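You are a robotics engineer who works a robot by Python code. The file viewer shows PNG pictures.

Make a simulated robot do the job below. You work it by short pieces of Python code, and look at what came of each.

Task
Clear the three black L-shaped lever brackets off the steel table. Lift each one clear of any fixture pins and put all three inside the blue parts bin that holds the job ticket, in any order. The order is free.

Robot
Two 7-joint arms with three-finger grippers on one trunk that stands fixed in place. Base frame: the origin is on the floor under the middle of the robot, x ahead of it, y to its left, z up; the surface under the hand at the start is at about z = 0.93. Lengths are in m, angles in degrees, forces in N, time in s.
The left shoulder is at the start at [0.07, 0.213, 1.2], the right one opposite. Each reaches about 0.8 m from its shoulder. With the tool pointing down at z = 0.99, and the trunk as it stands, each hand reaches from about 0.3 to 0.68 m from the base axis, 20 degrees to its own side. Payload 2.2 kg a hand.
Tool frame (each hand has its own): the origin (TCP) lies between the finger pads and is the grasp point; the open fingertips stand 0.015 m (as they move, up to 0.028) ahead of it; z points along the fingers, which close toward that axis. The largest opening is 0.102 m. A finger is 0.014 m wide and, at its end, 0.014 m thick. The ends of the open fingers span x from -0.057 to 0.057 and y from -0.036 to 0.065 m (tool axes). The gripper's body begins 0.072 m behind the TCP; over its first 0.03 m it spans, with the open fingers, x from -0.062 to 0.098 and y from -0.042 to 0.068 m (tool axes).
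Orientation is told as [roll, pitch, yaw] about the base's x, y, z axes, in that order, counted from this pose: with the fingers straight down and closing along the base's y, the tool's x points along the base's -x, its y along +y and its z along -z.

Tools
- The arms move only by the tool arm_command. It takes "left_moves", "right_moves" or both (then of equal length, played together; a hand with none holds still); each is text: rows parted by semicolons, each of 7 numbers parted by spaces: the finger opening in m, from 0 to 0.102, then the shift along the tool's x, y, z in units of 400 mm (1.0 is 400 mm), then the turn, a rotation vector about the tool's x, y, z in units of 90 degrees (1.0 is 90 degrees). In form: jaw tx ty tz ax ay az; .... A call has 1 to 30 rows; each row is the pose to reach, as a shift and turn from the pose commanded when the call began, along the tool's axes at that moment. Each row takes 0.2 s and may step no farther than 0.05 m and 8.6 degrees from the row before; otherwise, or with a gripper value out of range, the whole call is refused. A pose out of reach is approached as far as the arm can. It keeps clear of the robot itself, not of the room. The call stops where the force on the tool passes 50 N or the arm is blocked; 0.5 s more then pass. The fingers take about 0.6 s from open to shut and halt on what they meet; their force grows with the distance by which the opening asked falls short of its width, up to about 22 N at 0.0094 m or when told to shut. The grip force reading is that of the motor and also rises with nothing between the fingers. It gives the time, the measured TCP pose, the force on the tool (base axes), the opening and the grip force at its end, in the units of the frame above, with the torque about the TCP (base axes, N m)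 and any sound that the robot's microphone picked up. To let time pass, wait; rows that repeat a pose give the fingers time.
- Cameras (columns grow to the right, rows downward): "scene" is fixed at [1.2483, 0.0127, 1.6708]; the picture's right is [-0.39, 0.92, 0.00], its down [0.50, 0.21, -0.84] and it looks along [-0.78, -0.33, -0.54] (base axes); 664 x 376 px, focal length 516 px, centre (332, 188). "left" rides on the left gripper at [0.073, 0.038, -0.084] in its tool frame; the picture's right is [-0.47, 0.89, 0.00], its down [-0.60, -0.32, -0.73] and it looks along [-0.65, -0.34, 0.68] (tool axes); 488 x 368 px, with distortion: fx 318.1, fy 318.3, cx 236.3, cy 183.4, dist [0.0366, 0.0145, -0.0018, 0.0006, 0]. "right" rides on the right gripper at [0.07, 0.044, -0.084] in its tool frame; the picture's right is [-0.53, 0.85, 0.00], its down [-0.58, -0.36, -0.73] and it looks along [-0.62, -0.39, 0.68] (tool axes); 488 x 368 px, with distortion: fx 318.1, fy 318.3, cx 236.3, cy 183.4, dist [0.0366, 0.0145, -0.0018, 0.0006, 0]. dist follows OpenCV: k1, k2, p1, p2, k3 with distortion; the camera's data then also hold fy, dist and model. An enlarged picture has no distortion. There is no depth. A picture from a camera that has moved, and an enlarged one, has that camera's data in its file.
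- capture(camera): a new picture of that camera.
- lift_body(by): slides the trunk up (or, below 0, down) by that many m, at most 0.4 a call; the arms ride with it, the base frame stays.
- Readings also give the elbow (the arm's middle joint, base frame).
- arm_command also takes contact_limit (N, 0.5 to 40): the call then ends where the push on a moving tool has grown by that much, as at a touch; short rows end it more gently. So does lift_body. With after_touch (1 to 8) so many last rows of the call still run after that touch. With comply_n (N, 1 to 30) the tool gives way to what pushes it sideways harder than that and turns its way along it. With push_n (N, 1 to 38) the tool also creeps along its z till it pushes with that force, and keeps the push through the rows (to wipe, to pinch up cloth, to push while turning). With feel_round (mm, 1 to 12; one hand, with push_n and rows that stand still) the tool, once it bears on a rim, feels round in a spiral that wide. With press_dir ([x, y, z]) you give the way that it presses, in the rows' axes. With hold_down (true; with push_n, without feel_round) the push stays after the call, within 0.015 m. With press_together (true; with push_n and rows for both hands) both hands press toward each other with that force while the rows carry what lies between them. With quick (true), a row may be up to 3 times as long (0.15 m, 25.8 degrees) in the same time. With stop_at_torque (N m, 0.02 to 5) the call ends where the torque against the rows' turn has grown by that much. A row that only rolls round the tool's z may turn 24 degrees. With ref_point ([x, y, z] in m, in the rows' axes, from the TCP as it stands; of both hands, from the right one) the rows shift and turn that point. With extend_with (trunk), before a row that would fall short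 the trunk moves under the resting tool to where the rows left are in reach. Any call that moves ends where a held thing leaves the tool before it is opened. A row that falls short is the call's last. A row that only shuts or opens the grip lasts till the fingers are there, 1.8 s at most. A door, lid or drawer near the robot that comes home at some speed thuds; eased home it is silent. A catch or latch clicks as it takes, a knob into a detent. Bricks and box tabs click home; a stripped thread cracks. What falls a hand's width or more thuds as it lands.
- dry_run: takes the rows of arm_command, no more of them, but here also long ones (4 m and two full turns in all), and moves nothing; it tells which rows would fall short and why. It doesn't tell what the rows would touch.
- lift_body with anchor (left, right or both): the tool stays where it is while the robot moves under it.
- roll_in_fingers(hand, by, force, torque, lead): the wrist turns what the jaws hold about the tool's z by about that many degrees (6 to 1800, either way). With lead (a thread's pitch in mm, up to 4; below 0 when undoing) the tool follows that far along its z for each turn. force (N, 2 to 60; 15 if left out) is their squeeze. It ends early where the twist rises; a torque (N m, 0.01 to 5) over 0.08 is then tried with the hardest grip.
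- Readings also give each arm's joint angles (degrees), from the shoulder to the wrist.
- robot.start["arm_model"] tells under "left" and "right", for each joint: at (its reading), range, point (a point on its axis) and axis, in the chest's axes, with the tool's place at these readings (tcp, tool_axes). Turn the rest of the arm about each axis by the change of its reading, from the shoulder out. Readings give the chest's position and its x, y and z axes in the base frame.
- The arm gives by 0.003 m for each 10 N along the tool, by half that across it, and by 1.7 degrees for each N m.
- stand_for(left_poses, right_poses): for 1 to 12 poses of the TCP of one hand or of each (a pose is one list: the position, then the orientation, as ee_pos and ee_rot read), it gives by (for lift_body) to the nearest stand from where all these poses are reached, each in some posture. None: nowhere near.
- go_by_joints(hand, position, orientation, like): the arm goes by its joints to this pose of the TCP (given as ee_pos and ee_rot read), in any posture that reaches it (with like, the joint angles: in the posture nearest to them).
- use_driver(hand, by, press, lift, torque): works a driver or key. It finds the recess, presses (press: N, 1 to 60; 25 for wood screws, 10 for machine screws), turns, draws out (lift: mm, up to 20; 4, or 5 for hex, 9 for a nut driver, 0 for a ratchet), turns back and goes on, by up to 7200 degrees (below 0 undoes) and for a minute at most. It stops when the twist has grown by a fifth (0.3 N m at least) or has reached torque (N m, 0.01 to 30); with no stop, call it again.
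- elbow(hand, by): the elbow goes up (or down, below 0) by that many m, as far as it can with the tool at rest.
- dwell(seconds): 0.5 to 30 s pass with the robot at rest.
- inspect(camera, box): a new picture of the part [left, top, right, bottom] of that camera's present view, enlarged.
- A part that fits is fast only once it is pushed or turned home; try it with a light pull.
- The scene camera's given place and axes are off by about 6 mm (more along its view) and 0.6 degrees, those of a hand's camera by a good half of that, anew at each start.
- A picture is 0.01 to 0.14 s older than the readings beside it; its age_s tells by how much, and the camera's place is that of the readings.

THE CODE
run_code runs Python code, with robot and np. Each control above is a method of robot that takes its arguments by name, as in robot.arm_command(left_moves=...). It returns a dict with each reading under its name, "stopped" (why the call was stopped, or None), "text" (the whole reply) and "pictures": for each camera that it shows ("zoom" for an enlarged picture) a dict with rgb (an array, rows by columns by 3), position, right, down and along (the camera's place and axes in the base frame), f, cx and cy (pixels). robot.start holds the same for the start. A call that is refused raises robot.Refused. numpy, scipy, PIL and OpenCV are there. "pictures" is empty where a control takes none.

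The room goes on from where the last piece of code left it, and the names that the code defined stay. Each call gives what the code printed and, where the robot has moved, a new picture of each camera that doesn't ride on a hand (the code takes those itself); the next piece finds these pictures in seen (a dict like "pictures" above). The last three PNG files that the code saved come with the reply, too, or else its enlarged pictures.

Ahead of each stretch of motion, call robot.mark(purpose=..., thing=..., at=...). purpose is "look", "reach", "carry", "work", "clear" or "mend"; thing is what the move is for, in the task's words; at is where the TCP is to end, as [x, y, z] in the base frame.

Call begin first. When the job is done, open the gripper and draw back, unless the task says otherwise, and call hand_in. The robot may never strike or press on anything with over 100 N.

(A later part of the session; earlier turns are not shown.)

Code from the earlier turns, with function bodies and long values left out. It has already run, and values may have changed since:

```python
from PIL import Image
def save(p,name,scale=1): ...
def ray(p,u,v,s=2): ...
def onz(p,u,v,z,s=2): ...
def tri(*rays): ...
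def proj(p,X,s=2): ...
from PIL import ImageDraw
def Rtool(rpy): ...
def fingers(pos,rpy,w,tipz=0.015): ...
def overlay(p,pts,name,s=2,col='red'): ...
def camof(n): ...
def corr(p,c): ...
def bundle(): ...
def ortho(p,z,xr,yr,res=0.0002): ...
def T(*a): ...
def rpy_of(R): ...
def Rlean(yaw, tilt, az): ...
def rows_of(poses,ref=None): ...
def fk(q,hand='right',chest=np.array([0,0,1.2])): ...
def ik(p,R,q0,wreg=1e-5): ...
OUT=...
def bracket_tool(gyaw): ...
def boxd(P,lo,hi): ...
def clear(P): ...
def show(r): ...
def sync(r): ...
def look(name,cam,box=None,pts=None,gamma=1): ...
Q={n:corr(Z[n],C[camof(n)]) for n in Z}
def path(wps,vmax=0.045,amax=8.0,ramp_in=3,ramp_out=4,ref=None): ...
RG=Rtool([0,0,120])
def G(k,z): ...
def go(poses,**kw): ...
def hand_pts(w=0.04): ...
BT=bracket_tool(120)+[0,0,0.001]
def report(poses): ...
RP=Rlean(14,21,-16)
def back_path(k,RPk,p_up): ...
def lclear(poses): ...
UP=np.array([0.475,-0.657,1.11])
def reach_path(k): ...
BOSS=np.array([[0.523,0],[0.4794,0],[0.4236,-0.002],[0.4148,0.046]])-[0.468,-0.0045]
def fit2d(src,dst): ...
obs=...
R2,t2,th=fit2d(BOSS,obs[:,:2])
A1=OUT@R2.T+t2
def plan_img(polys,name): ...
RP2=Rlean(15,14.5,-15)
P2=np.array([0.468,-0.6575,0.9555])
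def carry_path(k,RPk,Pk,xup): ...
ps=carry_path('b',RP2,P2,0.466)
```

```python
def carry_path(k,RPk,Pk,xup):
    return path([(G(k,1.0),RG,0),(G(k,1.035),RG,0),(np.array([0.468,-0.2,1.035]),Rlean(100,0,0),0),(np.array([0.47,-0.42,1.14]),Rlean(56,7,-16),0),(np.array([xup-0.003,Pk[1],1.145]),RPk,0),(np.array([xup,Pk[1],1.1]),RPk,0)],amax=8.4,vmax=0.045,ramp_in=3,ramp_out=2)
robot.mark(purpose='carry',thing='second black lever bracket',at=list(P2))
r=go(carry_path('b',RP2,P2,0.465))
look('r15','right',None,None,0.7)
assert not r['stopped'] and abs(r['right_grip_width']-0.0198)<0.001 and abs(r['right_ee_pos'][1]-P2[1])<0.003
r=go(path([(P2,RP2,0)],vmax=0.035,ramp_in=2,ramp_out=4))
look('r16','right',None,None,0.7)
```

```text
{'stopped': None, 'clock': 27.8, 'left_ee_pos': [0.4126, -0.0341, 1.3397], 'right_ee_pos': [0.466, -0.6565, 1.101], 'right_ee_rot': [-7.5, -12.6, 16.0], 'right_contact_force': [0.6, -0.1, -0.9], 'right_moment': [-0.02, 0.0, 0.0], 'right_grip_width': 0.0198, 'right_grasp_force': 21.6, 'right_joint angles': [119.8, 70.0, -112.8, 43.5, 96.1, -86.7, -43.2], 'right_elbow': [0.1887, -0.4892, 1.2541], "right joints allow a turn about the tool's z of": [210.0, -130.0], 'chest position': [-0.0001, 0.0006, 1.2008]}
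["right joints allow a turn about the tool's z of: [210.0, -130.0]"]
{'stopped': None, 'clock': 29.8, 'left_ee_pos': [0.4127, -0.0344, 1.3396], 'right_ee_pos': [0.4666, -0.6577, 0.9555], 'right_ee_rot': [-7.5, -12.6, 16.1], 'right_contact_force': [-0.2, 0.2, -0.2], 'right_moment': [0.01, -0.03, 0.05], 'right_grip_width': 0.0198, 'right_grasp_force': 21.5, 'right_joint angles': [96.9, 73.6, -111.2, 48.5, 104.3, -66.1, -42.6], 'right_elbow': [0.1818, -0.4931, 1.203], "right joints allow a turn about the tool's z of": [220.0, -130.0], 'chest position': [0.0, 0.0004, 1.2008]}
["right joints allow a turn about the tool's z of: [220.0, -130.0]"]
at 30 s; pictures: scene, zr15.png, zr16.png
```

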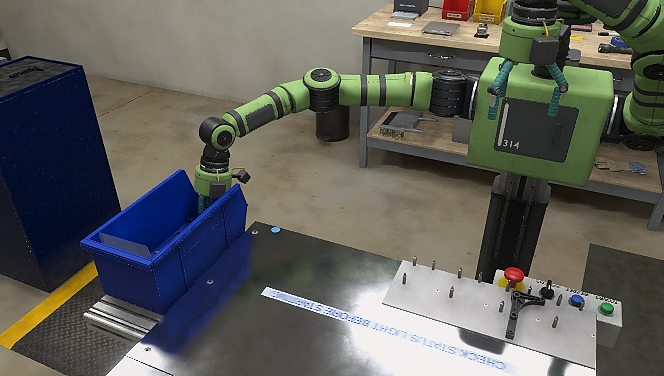

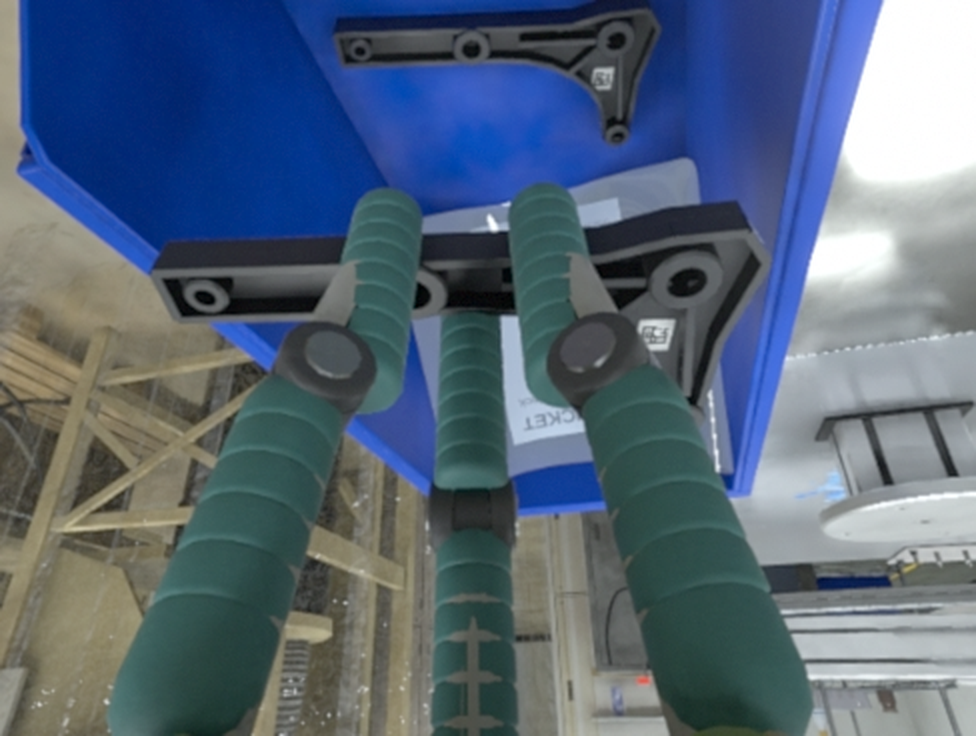

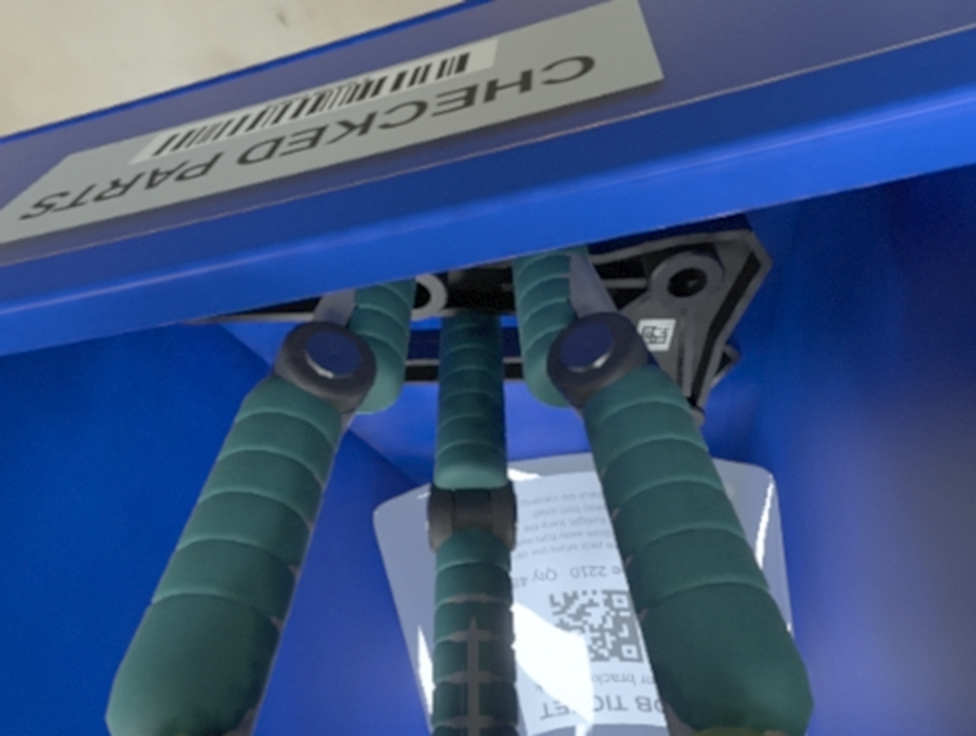

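```python
UP2=np.array([0.465,-0.6575,1.11])
robot.mark(purpose='clear',thing='second black lever bracket',at=list(UP2))
rel=[(P2+[0,0,0.0005],RP2,0.03),(P2+[0,0,0.001],RP2,0.04),(P2+[0,0,0.003],RP2,0.04)]
ps=rel+path([(UP2,RP2,0.04)],vmax=0.048,ramp_in=3,ramp_out=1,ref=dict(p=rel[-1][0],R=RP2,w=0.04))
r=go(ps)
look('r17','right',None,None,0.7)
def reach_path(k):
    return path([(np.array([0.47,-0.62,1.15]),Rlean(22,13,-16),0.046),(np.array([0.47,-0.44,1.125]),Rlean(60,7,-16),0.056),(np.array([0.47,-0.22,1.02]),Rlean(102,0,0),0.056),(G(k,1.022),RG,0.056),(G(k,0.985),RG,0.056),(G(k,0.9645),RG,0.056)],amax=8.4,vmax=0.046,ramp_in=1,ramp_out=6)
ps=reach_path('c');print(len(ps),lclear(ps));report(ps[:4]+ps[-9:])
print(robot.dry_run(right_moves=rows_of(ps))['text'])
```

```text
{'stopped': None, 'clock': 32.7, 'left_ee_pos': [0.4126, -0.0343, 1.3394], 'right_ee_pos': [0.4642, -0.6565, 1.1119], 'right_ee_rot': [-7.5, -12.6, 16.1], 'right_contact_force': [-0.4, 0.7, 0.5], 'right_moment': [-0.02, 0.02, -0.03], 'right_grip_width': 0.0376, 'right_grasp_force': 0.1, 'right_joint angles': [119.3, 69.5, -109.8, 42.2, 94.4, -88.4, -43.9], 'right_elbow': [0.1884, -0.4863, 1.2544], "right joints allow a turn about the tool's z of": [210.0, -120.0], 'chest position': [-0.0, -0.0002, 1.1999]}
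["right joints allow a turn about the tool's z of: [210.0, -120.0]"]
21 0.09187795086298577
[ 0.4668 -0.6399  1.1242] [ -8. -12.  19.] brk [ 31.  47. 120. 149.] 1.0915 hand [ 38.  77. 115. 173.] 1.0921 reach 0.556
[ 0.469  -0.5995  1.1383] [-8. -9. 27.] brk [ 43.  87. 134. 160.] 1.1042 hand [ 45. 118. 130. 180.] 1.1059 reach 0.537
[ 0.4698 -0.5598  1.1403] [-8. -7. 35.] brk [ 44. 123. 132. 165.] 1.1052 hand [ 47. 154. 131. 181.] 1.1078 reach 0.516
[ 0.47   -0.5207  1.1361] [-8. -5. 43.] brk [ 39. 160. 128. 167.] 1.1004 hand [ 43. 189. 126. 178.] 1.1038 reach 0.494
[ 0.4693 -0.1395  1.0225] [ -0.   0. 107.] brk [243. 581. 361.  76.] 0.9914 hand [165. 496. 292. 107.] 0.9944 reach 0.407
[ 0.469  -0.0939  1.021 ] [ -0.   0. 111.] brk [292. 630. 406.  75.] 0.99 hand [208. 541. 333. 106.] 0.993 reach 0.418
[ 0.4687 -0.0484  1.0207] [  0.   0. 114.] brk [342. 680. 449.  75.] 0.9897 hand [252. 586. 375. 105.] 0.9927 reach 0.433
[ 0.4684 -0.0098  1.0187] [  0.   0. 117.] brk [383. 721. 485.  74.] 0.9877 hand [289. 624. 410. 103.] 0.9907 reach 0.448
[0.4681 0.0216 1.0138] [  0.   0. 119.] brk [414. 752. 514.  72.] 0.9828 hand [320. 656. 438. 100.] 0.9858 reach 0.463
[0.468  0.0362 0.9976] [  0.   0. 120.] brk [428. 766. 528.  61.] 0.9666 hand [332. 669. 447.  89.] 0.9696 reach 0.47
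[0.468  0.0362 0.9797] [  0.   0. 120.] brk [428. 766. 528.  49.] 0.9487 hand [331. 669. 443.  77.] 0.9517 reach 0.47
[0.468  0.0362 0.9686] [  0.   0. 120.] brk [428. 766. 528.  42.] 0.9376 hand [331. 669. 441.  69.] 0.9406 reach 0.47
[0.468  0.0362 0.9645] [  0.   0. 120.] brk [428. 766. 528.  39.] 0.9335 hand [331. 669. 440.  67.] 0.9365 reach 0.47
every row is in reach
at 33 s; pictures: scene, zr17.png
```

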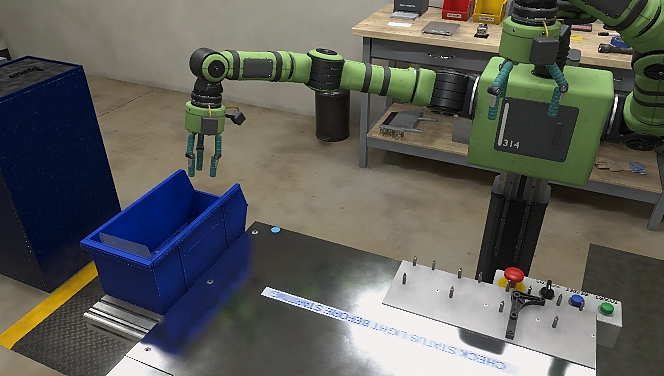

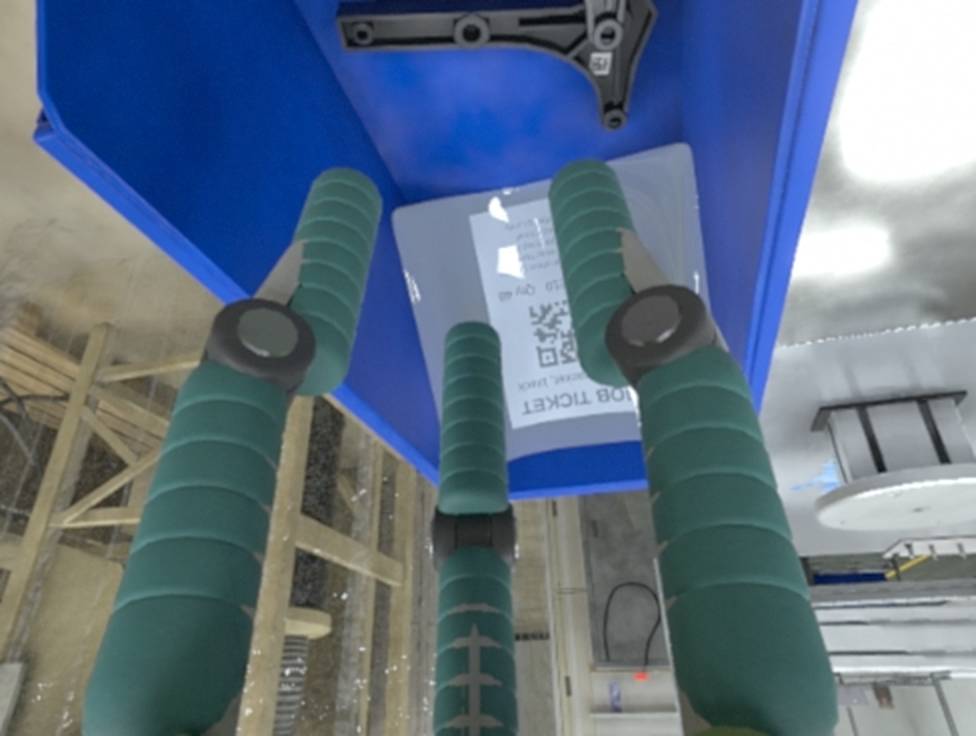

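```python
robot.mark(purpose='reach',thing='third black lever bracket',at=list(G('c',0.9645)))
r=go(ps)
look('r18','right',None,None,0.7)
look('h10','scene',[465,268,575,340])
```

```text
{'stopped': None, 'clock': 37.5, 'left_ee_pos': [0.4127, -0.0344, 1.3395], 'right_ee_pos': [0.4682, 0.0361, 0.9649], 'right_ee_rot': [-0.2, 0.0, 119.8], 'right_contact_force': [0.9, -0.1, 0.3], 'right_moment': [-0.01, 0.02, -0.02], 'right_grip_width': 0.0529, 'right_grasp_force': 0.0, 'right_joint angles': [99.8, 6.2, -107.2, 84.1, 101.5, -75.2, -44.9], 'right_elbow': [0.3733, -0.2197, 1.2441], "right joints allow a turn about the tool's z of": [230.0, -120.0], 'chest position': [-0.0, -0.0003, 1.1994]}
["right joints allow a turn about the tool's z of: [230.0, -120.0]"]
at 37 s; pictures: scene, zr18.png, zh10.png
```

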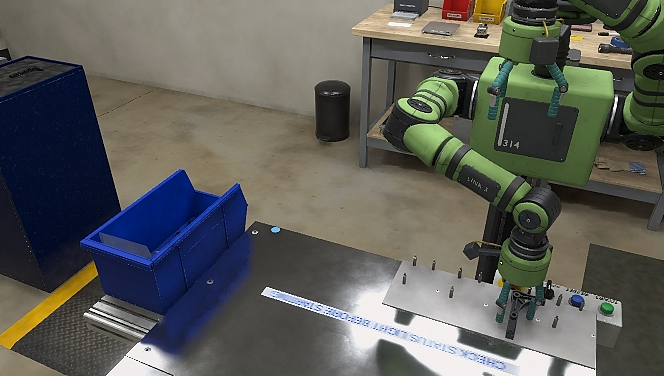

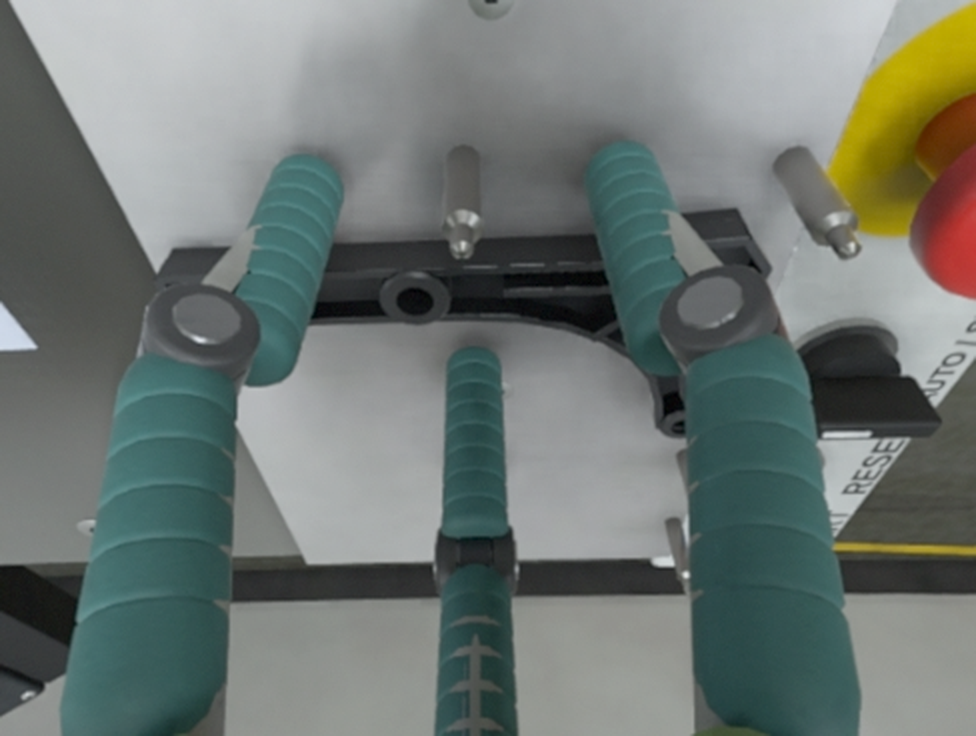

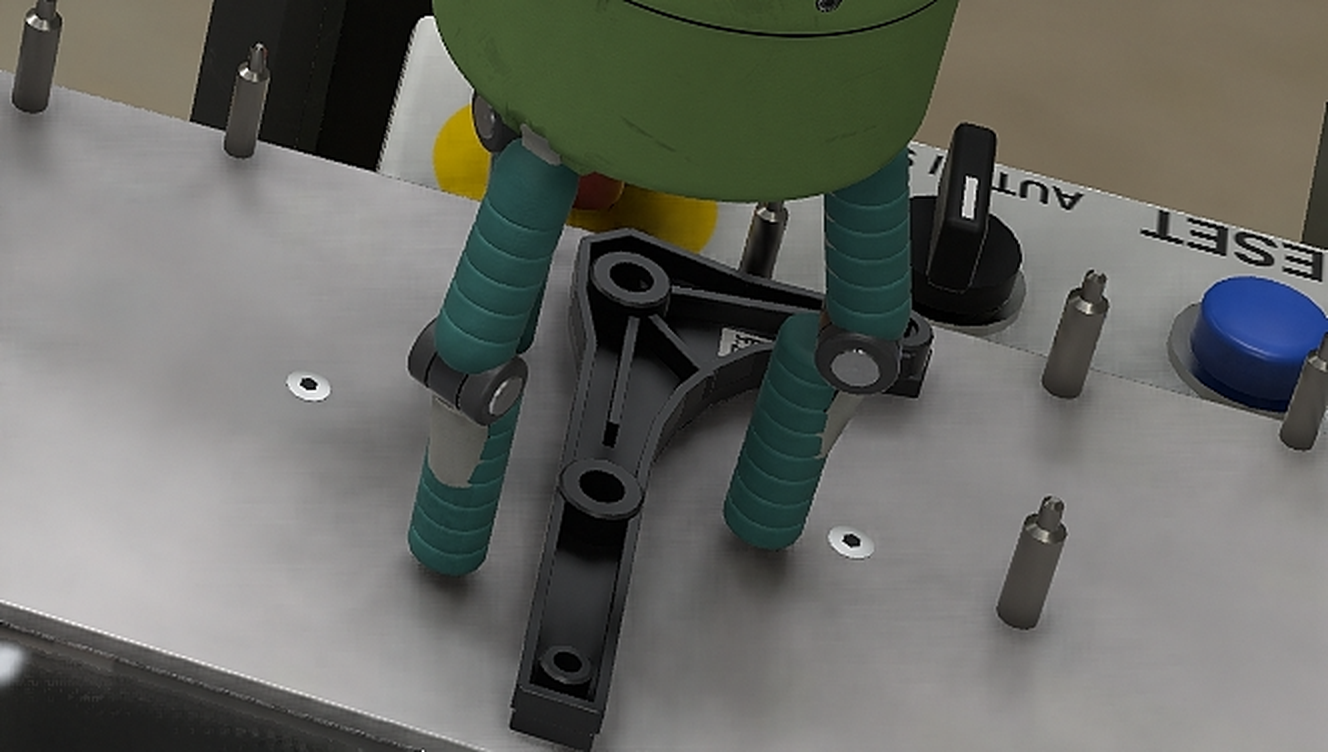

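```python
r=go([(G('c',0.9645),RG,0.04),(G('c',0.9645),RG,0.026),(G('c',0.9645),RG,0.0)])
assert abs(r['right_grip_width']-0.0198)<0.0015
RP3=Rlean(15,16,-12);P3=np.array([0.49,-0.658,0.974])
ps=path([(G('c',1.0),RG,0),(G('c',1.028),RG,0),(np.array([0.47,-0.06,1.025]),Rlean(110,0,0),0),(np.array([0.47,-0.22,1.025]),Rlean(92,0,0),0),(np.array([0.47,-0.43,1.135]),Rlean(54,7,-14),0),(np.array([0.465,P3[1],1.145]),RP3,0),(np.array([0.468,P3[1],1.1]),RP3,0)],amax=8.4,vmax=0.045,ramp_in=4,ramp_out=2)
print(len(ps),lclear(ps));report(ps[:6]+ps[-6:])
assert lclear(ps)>0.085 and all(p_[2]>1.01 or abs(p_[1]-G('c',0)[1])<0.001 for p_,_,_ in ps) and min(clear(BT@R_.T+p_)[0] for p_,R_,_ in ps[-6:])>0.012
robot.mark(purpose='carry',thing='third black lever bracket',at=list(P3))
r=go(ps)
look('r19','right',None,None,0.7)
report([(P3,RP3,0)])
print(onz(Q['r17'],605,33,0.949))
```

```text
{'stopped': None, 'clock': 38.8, 'left_ee_pos': [0.4127, -0.0343, 1.3396], 'right_ee_pos': [0.4678, 0.0353, 0.9666], 'right_ee_rot': [-0.2, 0.0, 119.8], 'right_contact_force': [1.6, 0.2, 0.6], 'right_mean force': [0.04, -0.29, 0.06], 'right_moment': [0.01, -0.03, -0.03], 'right_grip_width': 0.0193, 'right_grasp_force': 20.7, 'right_joint angles': [99.8, 6.3, -107.1, 84.1, 101.6, -75.3, -44.9], 'right_elbow': [0.3696, -0.2166, 1.2453], "right joints allow a turn about the tool's z of": [230.0, -120.0], 'chest position': [-0.0, -0.0003, 1.1994]}
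["right joints allow a turn about the tool's z of: [230.0, -120.0]"]
21 0.0883305745474017
[0.468  0.0362 0.9733] [  0.   0. 120.] brk [428. 766. 528.  45.] 0.9423 hand [331. 669. 442.  73.] 0.9453 reach 0.47
[0.468  0.0362 0.991 ] [  0.   0. 120.] brk [428. 766. 528.  57.] 0.96 hand [332. 669. 446.  84.] 0.963 reach 0.47
[0.468  0.0354 1.0173] [  0.   0. 120.] brk [427. 765. 527.  74.] 0.9863 hand [334. 670. 452. 102.] 0.9893 reach 0.47
[0.4687 0.0026 1.0266] [  0.   0. 117.] brk [395. 733. 498.  79.] 0.9956 hand [303. 637. 424. 108.] 0.9986 reach 0.455
[ 0.4695 -0.0415  1.0258] [  0.   0. 112.] brk [346. 684. 457.  78.] 0.9948 hand [259. 593. 383. 108.] 0.9978 reach 0.437
[ 0.4699 -0.0857  1.0252] [  0.   0. 107.] brk [297. 635. 414.  77.] 0.9942 hand [217. 550. 341. 108.] 0.9972 reach 0.422
[ 0.4682 -0.5072  1.1371] [-8. -7. 41.] brk [ 41. 173. 132. 168.] 1.1021 hand [ 44. 203. 127. 180.] 1.1049 reach 0.485
[ 0.4673 -0.5512  1.1403] [-8. -9. 34.] brk [ 45. 131. 132. 167.] 1.1061 hand [ 47. 163. 130. 183.] 1.1079 reach 0.507
[ 0.4666 -0.5953  1.1392] [ -8. -11.  27.] brk [ 45.  91. 136. 163.] 1.1062 hand [ 46. 122. 130. 183.] 1.107 reach 0.531
[ 0.4665 -0.638   1.1289] [ -8. -13.  19.] brk [ 36.  51. 124. 154.] 1.0972 hand [ 41.  81. 119. 177.] 1.0968 reach 0.553
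[ 0.4674 -0.6564  1.11  ] [ -7. -14.  16.] brk [ 23.  25. 105. 140.] 1.0786 hand [ 41.  57. 101. 164.] 1.0775 reach 0.561
[ 0.468 -0.658  1.1  ] [ -7. -14.  16.] brk [ 17.  17.  96. 132.] 1.0686 hand [ 40.  53.  92. 157.] 1.0675 reach 0.56
{'stopped': None, 'clock': 43.6, 'left_ee_pos': [0.4127, -0.0342, 1.3396], 'right_ee_pos': [0.4692, -0.659, 1.099], 'right_ee_rot': [-7.2, -14.1, 15.9], 'right_contact_force': [0.1, 0.9, -0.1], 'right_moment': [-0.01, 0.01, -0.05], 'right_grip_width': 0.0193, 'right_grasp_force': 21.6, 'right_joint angles': [118.6, 70.3, -111.5, 42.8, 96.9, -85.4, -43.8], 'right_elbow': [0.1848, -0.4891, 1.2524], "right joints allow a turn about the tool's z of": [210.0, -120.0], 'chest position': [-0.0, -0.0002, 1.1995]}
["right joints allow a turn about the tool's z of: [210.0, -120.0]"]
[ 0.49  -0.658  0.974] [ -7. -14.  16.] brk [12. 12. 53. 32.] 0.9426 hand [20. 39. 39. 57.] 0.9415 reach 0.565
[ 0.5281 -0.6212  0.949 ]
at 44 s; pictures: scene, zr19.png
```

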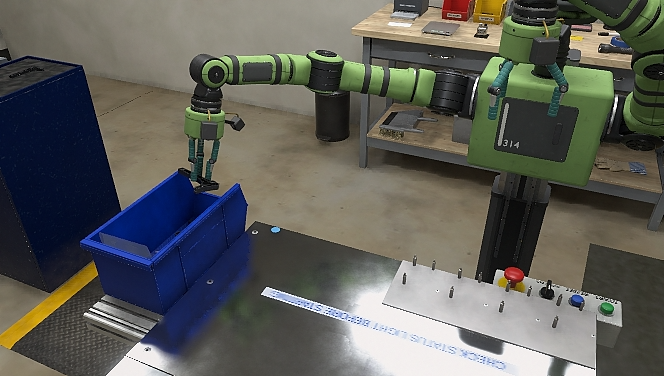

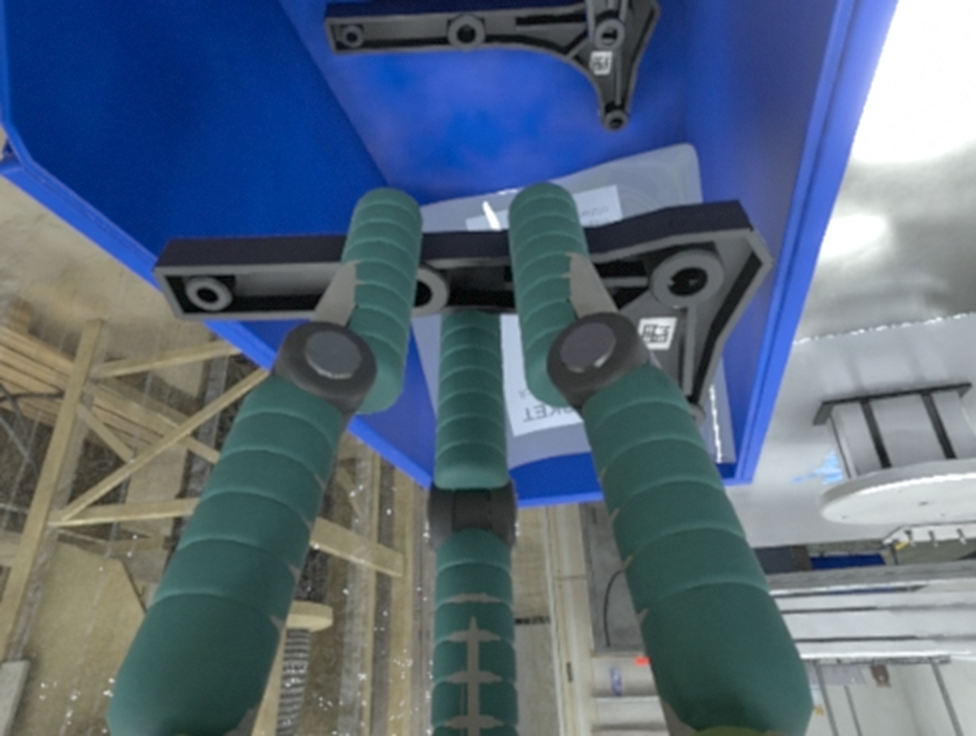

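```python
P3=np.array([0.49,-0.6575,0.975])
r=go(path([(P3,RP3,0)],vmax=0.033,ramp_in=2,ramp_out=5))
look('r20','right',None,None,0.7)
```

```text
{'stopped': None, 'clock': 45.8, 'left_ee_pos': [0.4127, -0.0343, 1.3396], 'right_ee_pos': [0.4906, -0.6579, 0.9759], 'right_ee_rot': [-7.2, -14.1, 15.9], 'right_contact_force': [-0.2, 0.1, -0.3], 'right_moment': [0.01, 0.01, -0.01], 'right_grip_width': 0.0193, 'right_grasp_force': 22.1, 'right_joint angles': [96.1, 68.3, -108.4, 39.4, 106.6, -68.7, -46.2], 'right_elbow': [0.2072, -0.4854, 1.209], "right joints allow a turn about the tool's z of": [220.0, -120.0], 'chest position': [-0.0, -0.0003, 1.1995]}
["right joints allow a turn about the tool's z of: [220.0, -120.0]"]
at 46 s; pictures: scene, zr20.png
```

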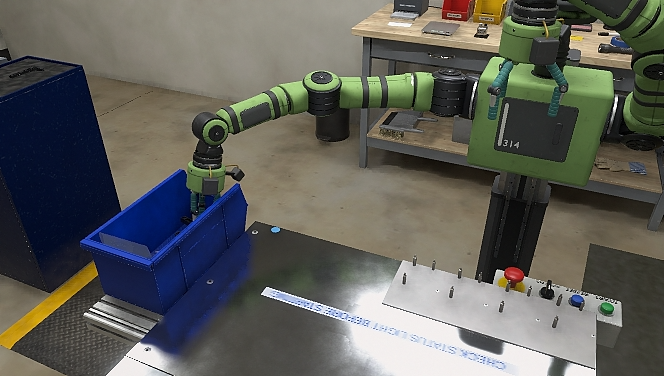

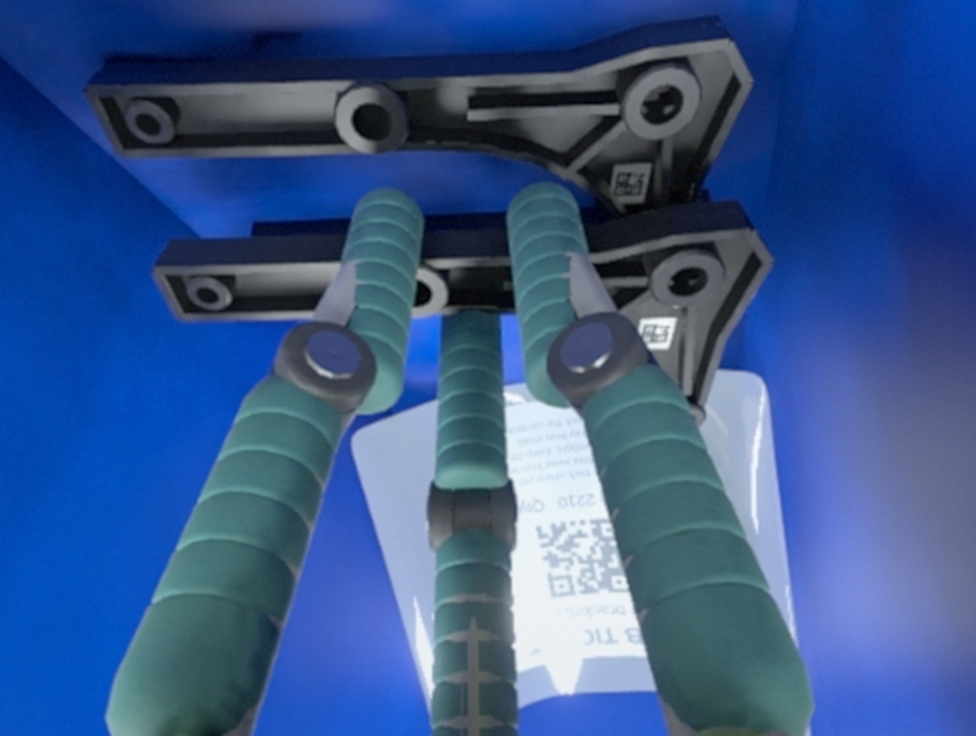

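```python
END=np.array([0.40,-0.62,1.17])
robot.mark(purpose='clear',thing='third black lever bracket',at=list(END))
r=go([(P3-[0,0,0.002],RP3,0.03),(P3-[0,0,0.002],RP3,0.044)])
look('r21','right',None,None,0.7)
RE=Rlean(20,8,-35)
ps=path([(np.array([0.478,-0.6575,1.06]),RP3,0.044),(np.array([0.465,-0.6575,1.14]),RP3,0.06),(END,RE,0.1)],vmax=0.045,ramp_in=2,ramp_out=2)
report(ps);print([round(w,3) for _,_,w in ps]);print(robot.dry_run(right_moves=rows_of(ps))['text'])
```

```text
{'stopped': None, 'clock': 46.4, 'left_ee_pos': [0.4128, -0.0344, 1.3395], 'right_ee_pos': [0.4916, -0.6571, 0.9729], 'right_ee_rot': [-7.2, -14.2, 15.9], 'right_contact_force': [-0.5, -0.3, 0.3], 'right_moment': [-0.01, 0.0, 0.02], 'right_grip_width': 0.0418, 'right_grasp_force': 0.0, 'right_joint angles': [95.7, 68.2, -108.3, 39.2, 106.8, -68.5, -46.3], 'right_elbow': [0.2056, -0.4825, 1.2047], "right joints allow a turn about the tool's z of": [220.0, -120.0], 'chest position': [0.0001, -0.0003, 1.1995]}
["right joints allow a turn about the tool's z of: [220.0, -120.0]"]
[ 0.4881 -0.6575  0.9865] [ -7. -14.  16.] brk [12. 13. 56. 42.] 0.9551 hand [20. 40. 40. 66.] 0.954 reach 0.563
[ 0.4843 -0.6575  1.0136] [ -7. -14.  16.] brk [12. 13. 60. 63.] 0.9822 hand [24. 46. 50. 87.] 0.9811 reach 0.561
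[ 0.4785 -0.6575  1.0543] [ -7. -14.  16.] brk [12. 13. 68. 94.] 1.0228 hand [ 25.  47.  63. 119.] 1.0217 reach 0.56
[ 0.4723 -0.6575  1.0948] [ -7. -14.  16.] brk [ 14.  14.  94. 126.] 1.0634 hand [ 38.  53.  90. 150.] 1.0623 reach 0.562
[ 0.4563 -0.6512  1.1311] [ -7. -13.  17.] brk [ 39.  45. 121. 161.] 1.0993 hand [ 51.  71. 118. 186.] 1.0992 reach 0.558
[ 0.4273 -0.6356  1.1553] [-7. -9. 18.] brk [ 61.  75. 140. 197.] 1.1218 hand [ 65.  98. 140. 223.] 1.1235 reach 0.543
[ 0.4076 -0.6244  1.1664] [-7. -6. 20.] brk [ 71.  92. 148. 218.] 1.1318 hand [ 75. 116. 151. 244.] 1.1346 reach 0.532
[ 0.4  -0.62  1.17] [-7. -5. 20.] brk [ 74.  97. 151. 225.] 1.1351 hand [ 79. 122. 154. 252.] 1.1384 reach 0.527
[0.044, 0.045, 0.046, 0.051, 0.064, 0.083, 0.095, 0.1]
every row is in reach
at 46 s; pictures: scene, zr21.png
```

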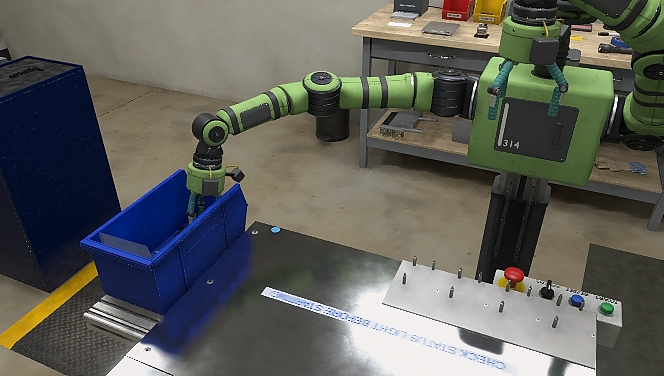

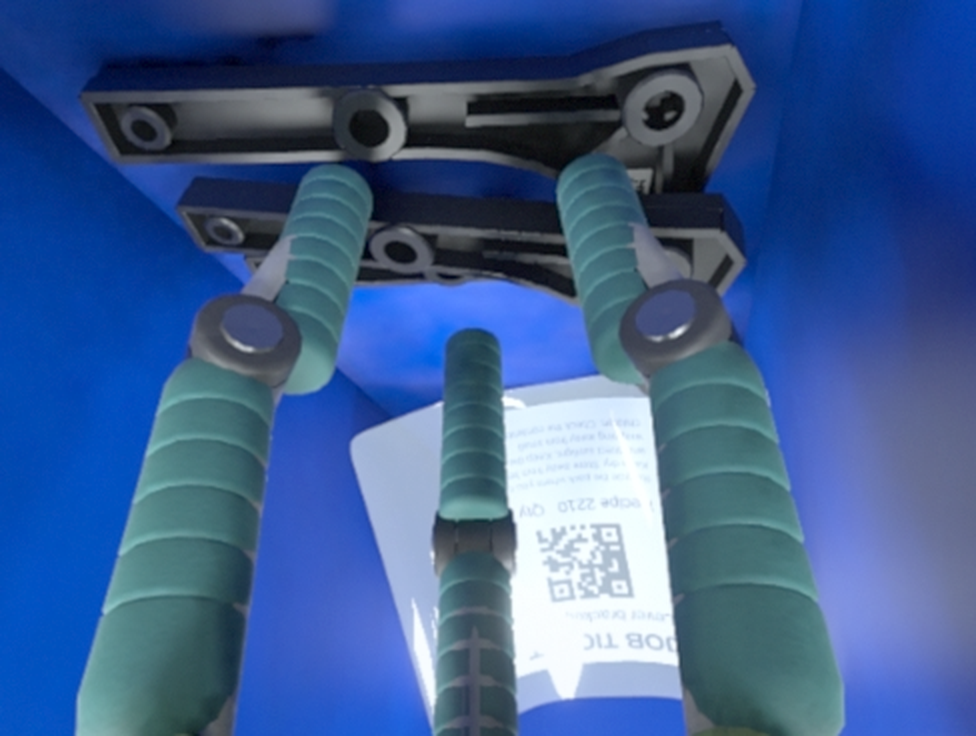

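```python
r=go(ps)
look('r22','right',None,None,0.7)
look('fin_bin','scene',[40,160,330,330])
look('fin_plate','scene',[370,240,630,376])
```

```text
{'stopped': None, 'clock': 48.5, 'left_ee_pos': [0.4127, -0.0344, 1.3394], 'right_ee_pos': [0.4012, -0.6219, 1.1708], 'right_ee_rot': [-6.5, -4.6, 20.1], 'right_contact_force': [-0.4, -0.1, -0.1], 'right_moment': [-0.03, 0.03, 0.03], 'right_grip_width': 0.0976, 'right_grasp_force': 0.1, 'right_joint angles': [136.9, 76.2, -112.4, 61.1, 85.1, -107.9, -38.6], 'right_elbow': [0.1485, -0.5002, 1.264], "right joints allow a turn about the tool's z of": [210.0, -130.0], 'chest position': [0.0001, -0.0003, 1.1996]}
["right joints allow a turn about the tool's z of: [210.0, -130.0]"]
at 48 s; pictures: scene, zr22.png, zfin_bin.png, zfin_plate.png
```

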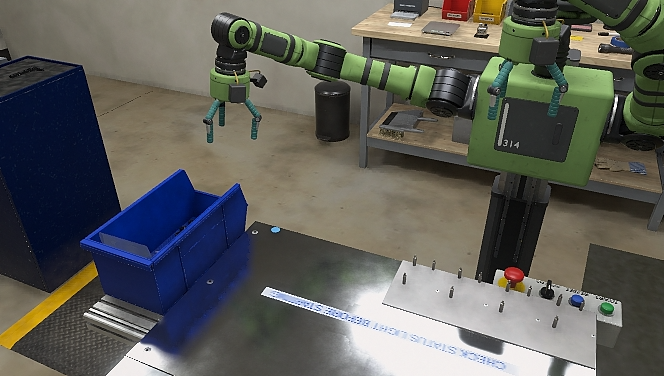

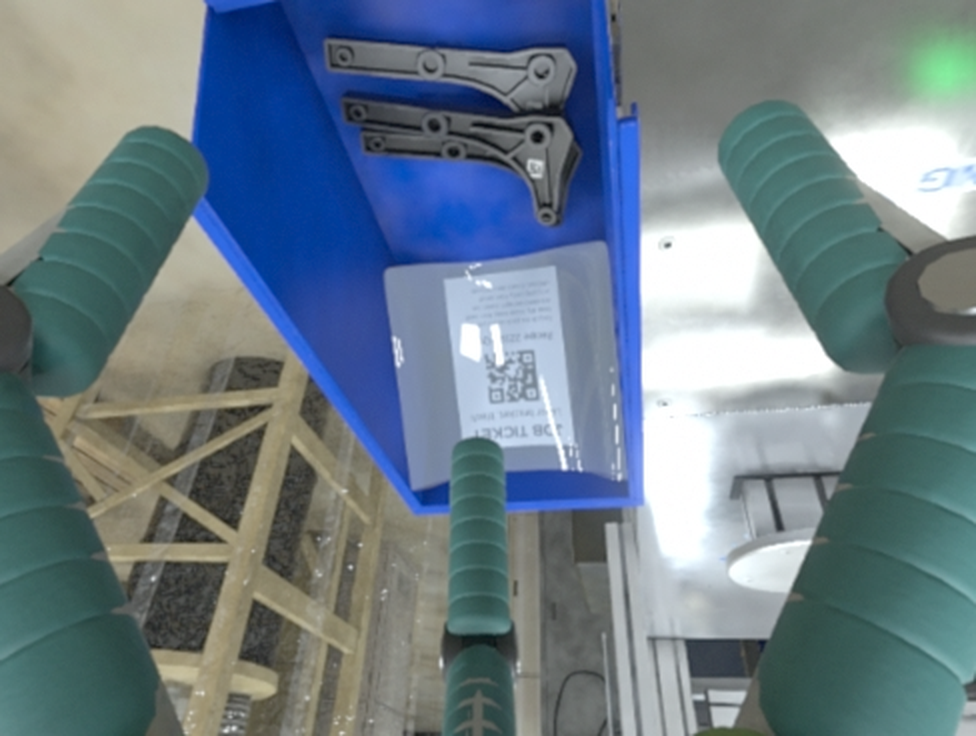

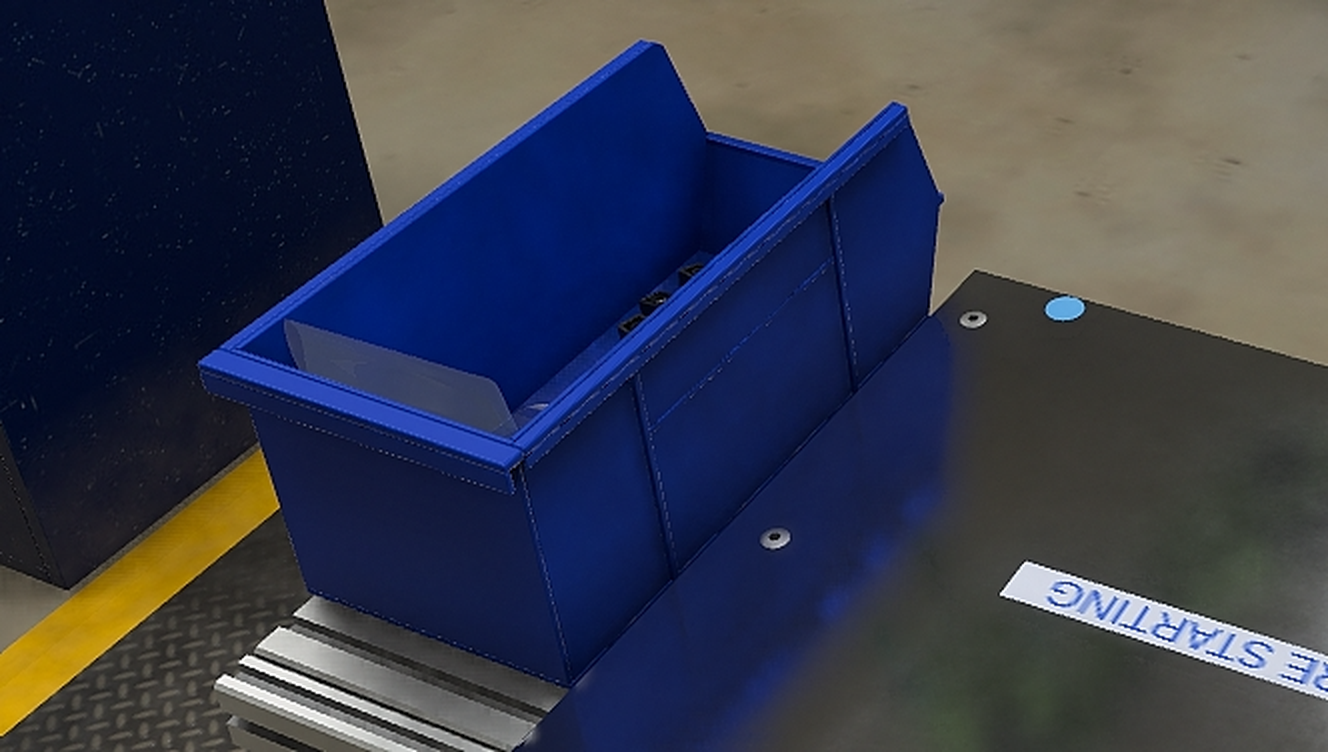

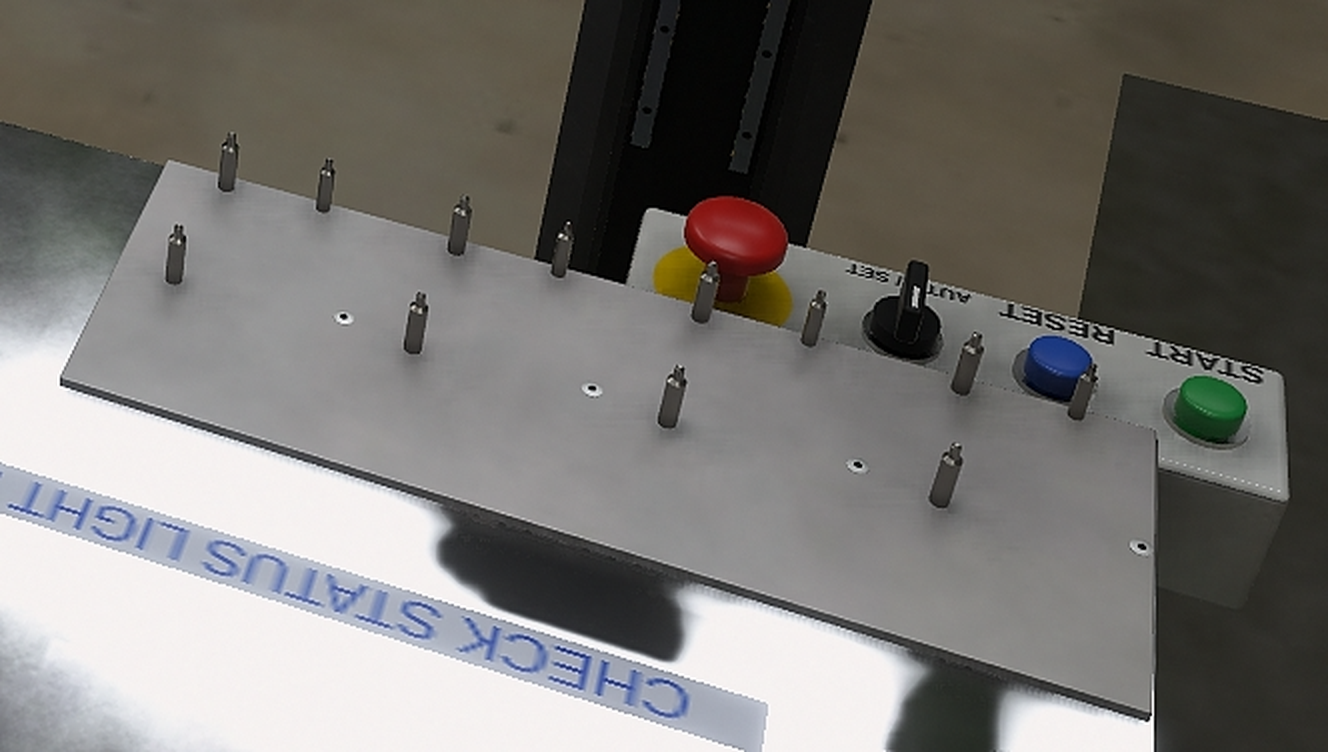

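Request:
hand_in()

```text
Handed in.
```

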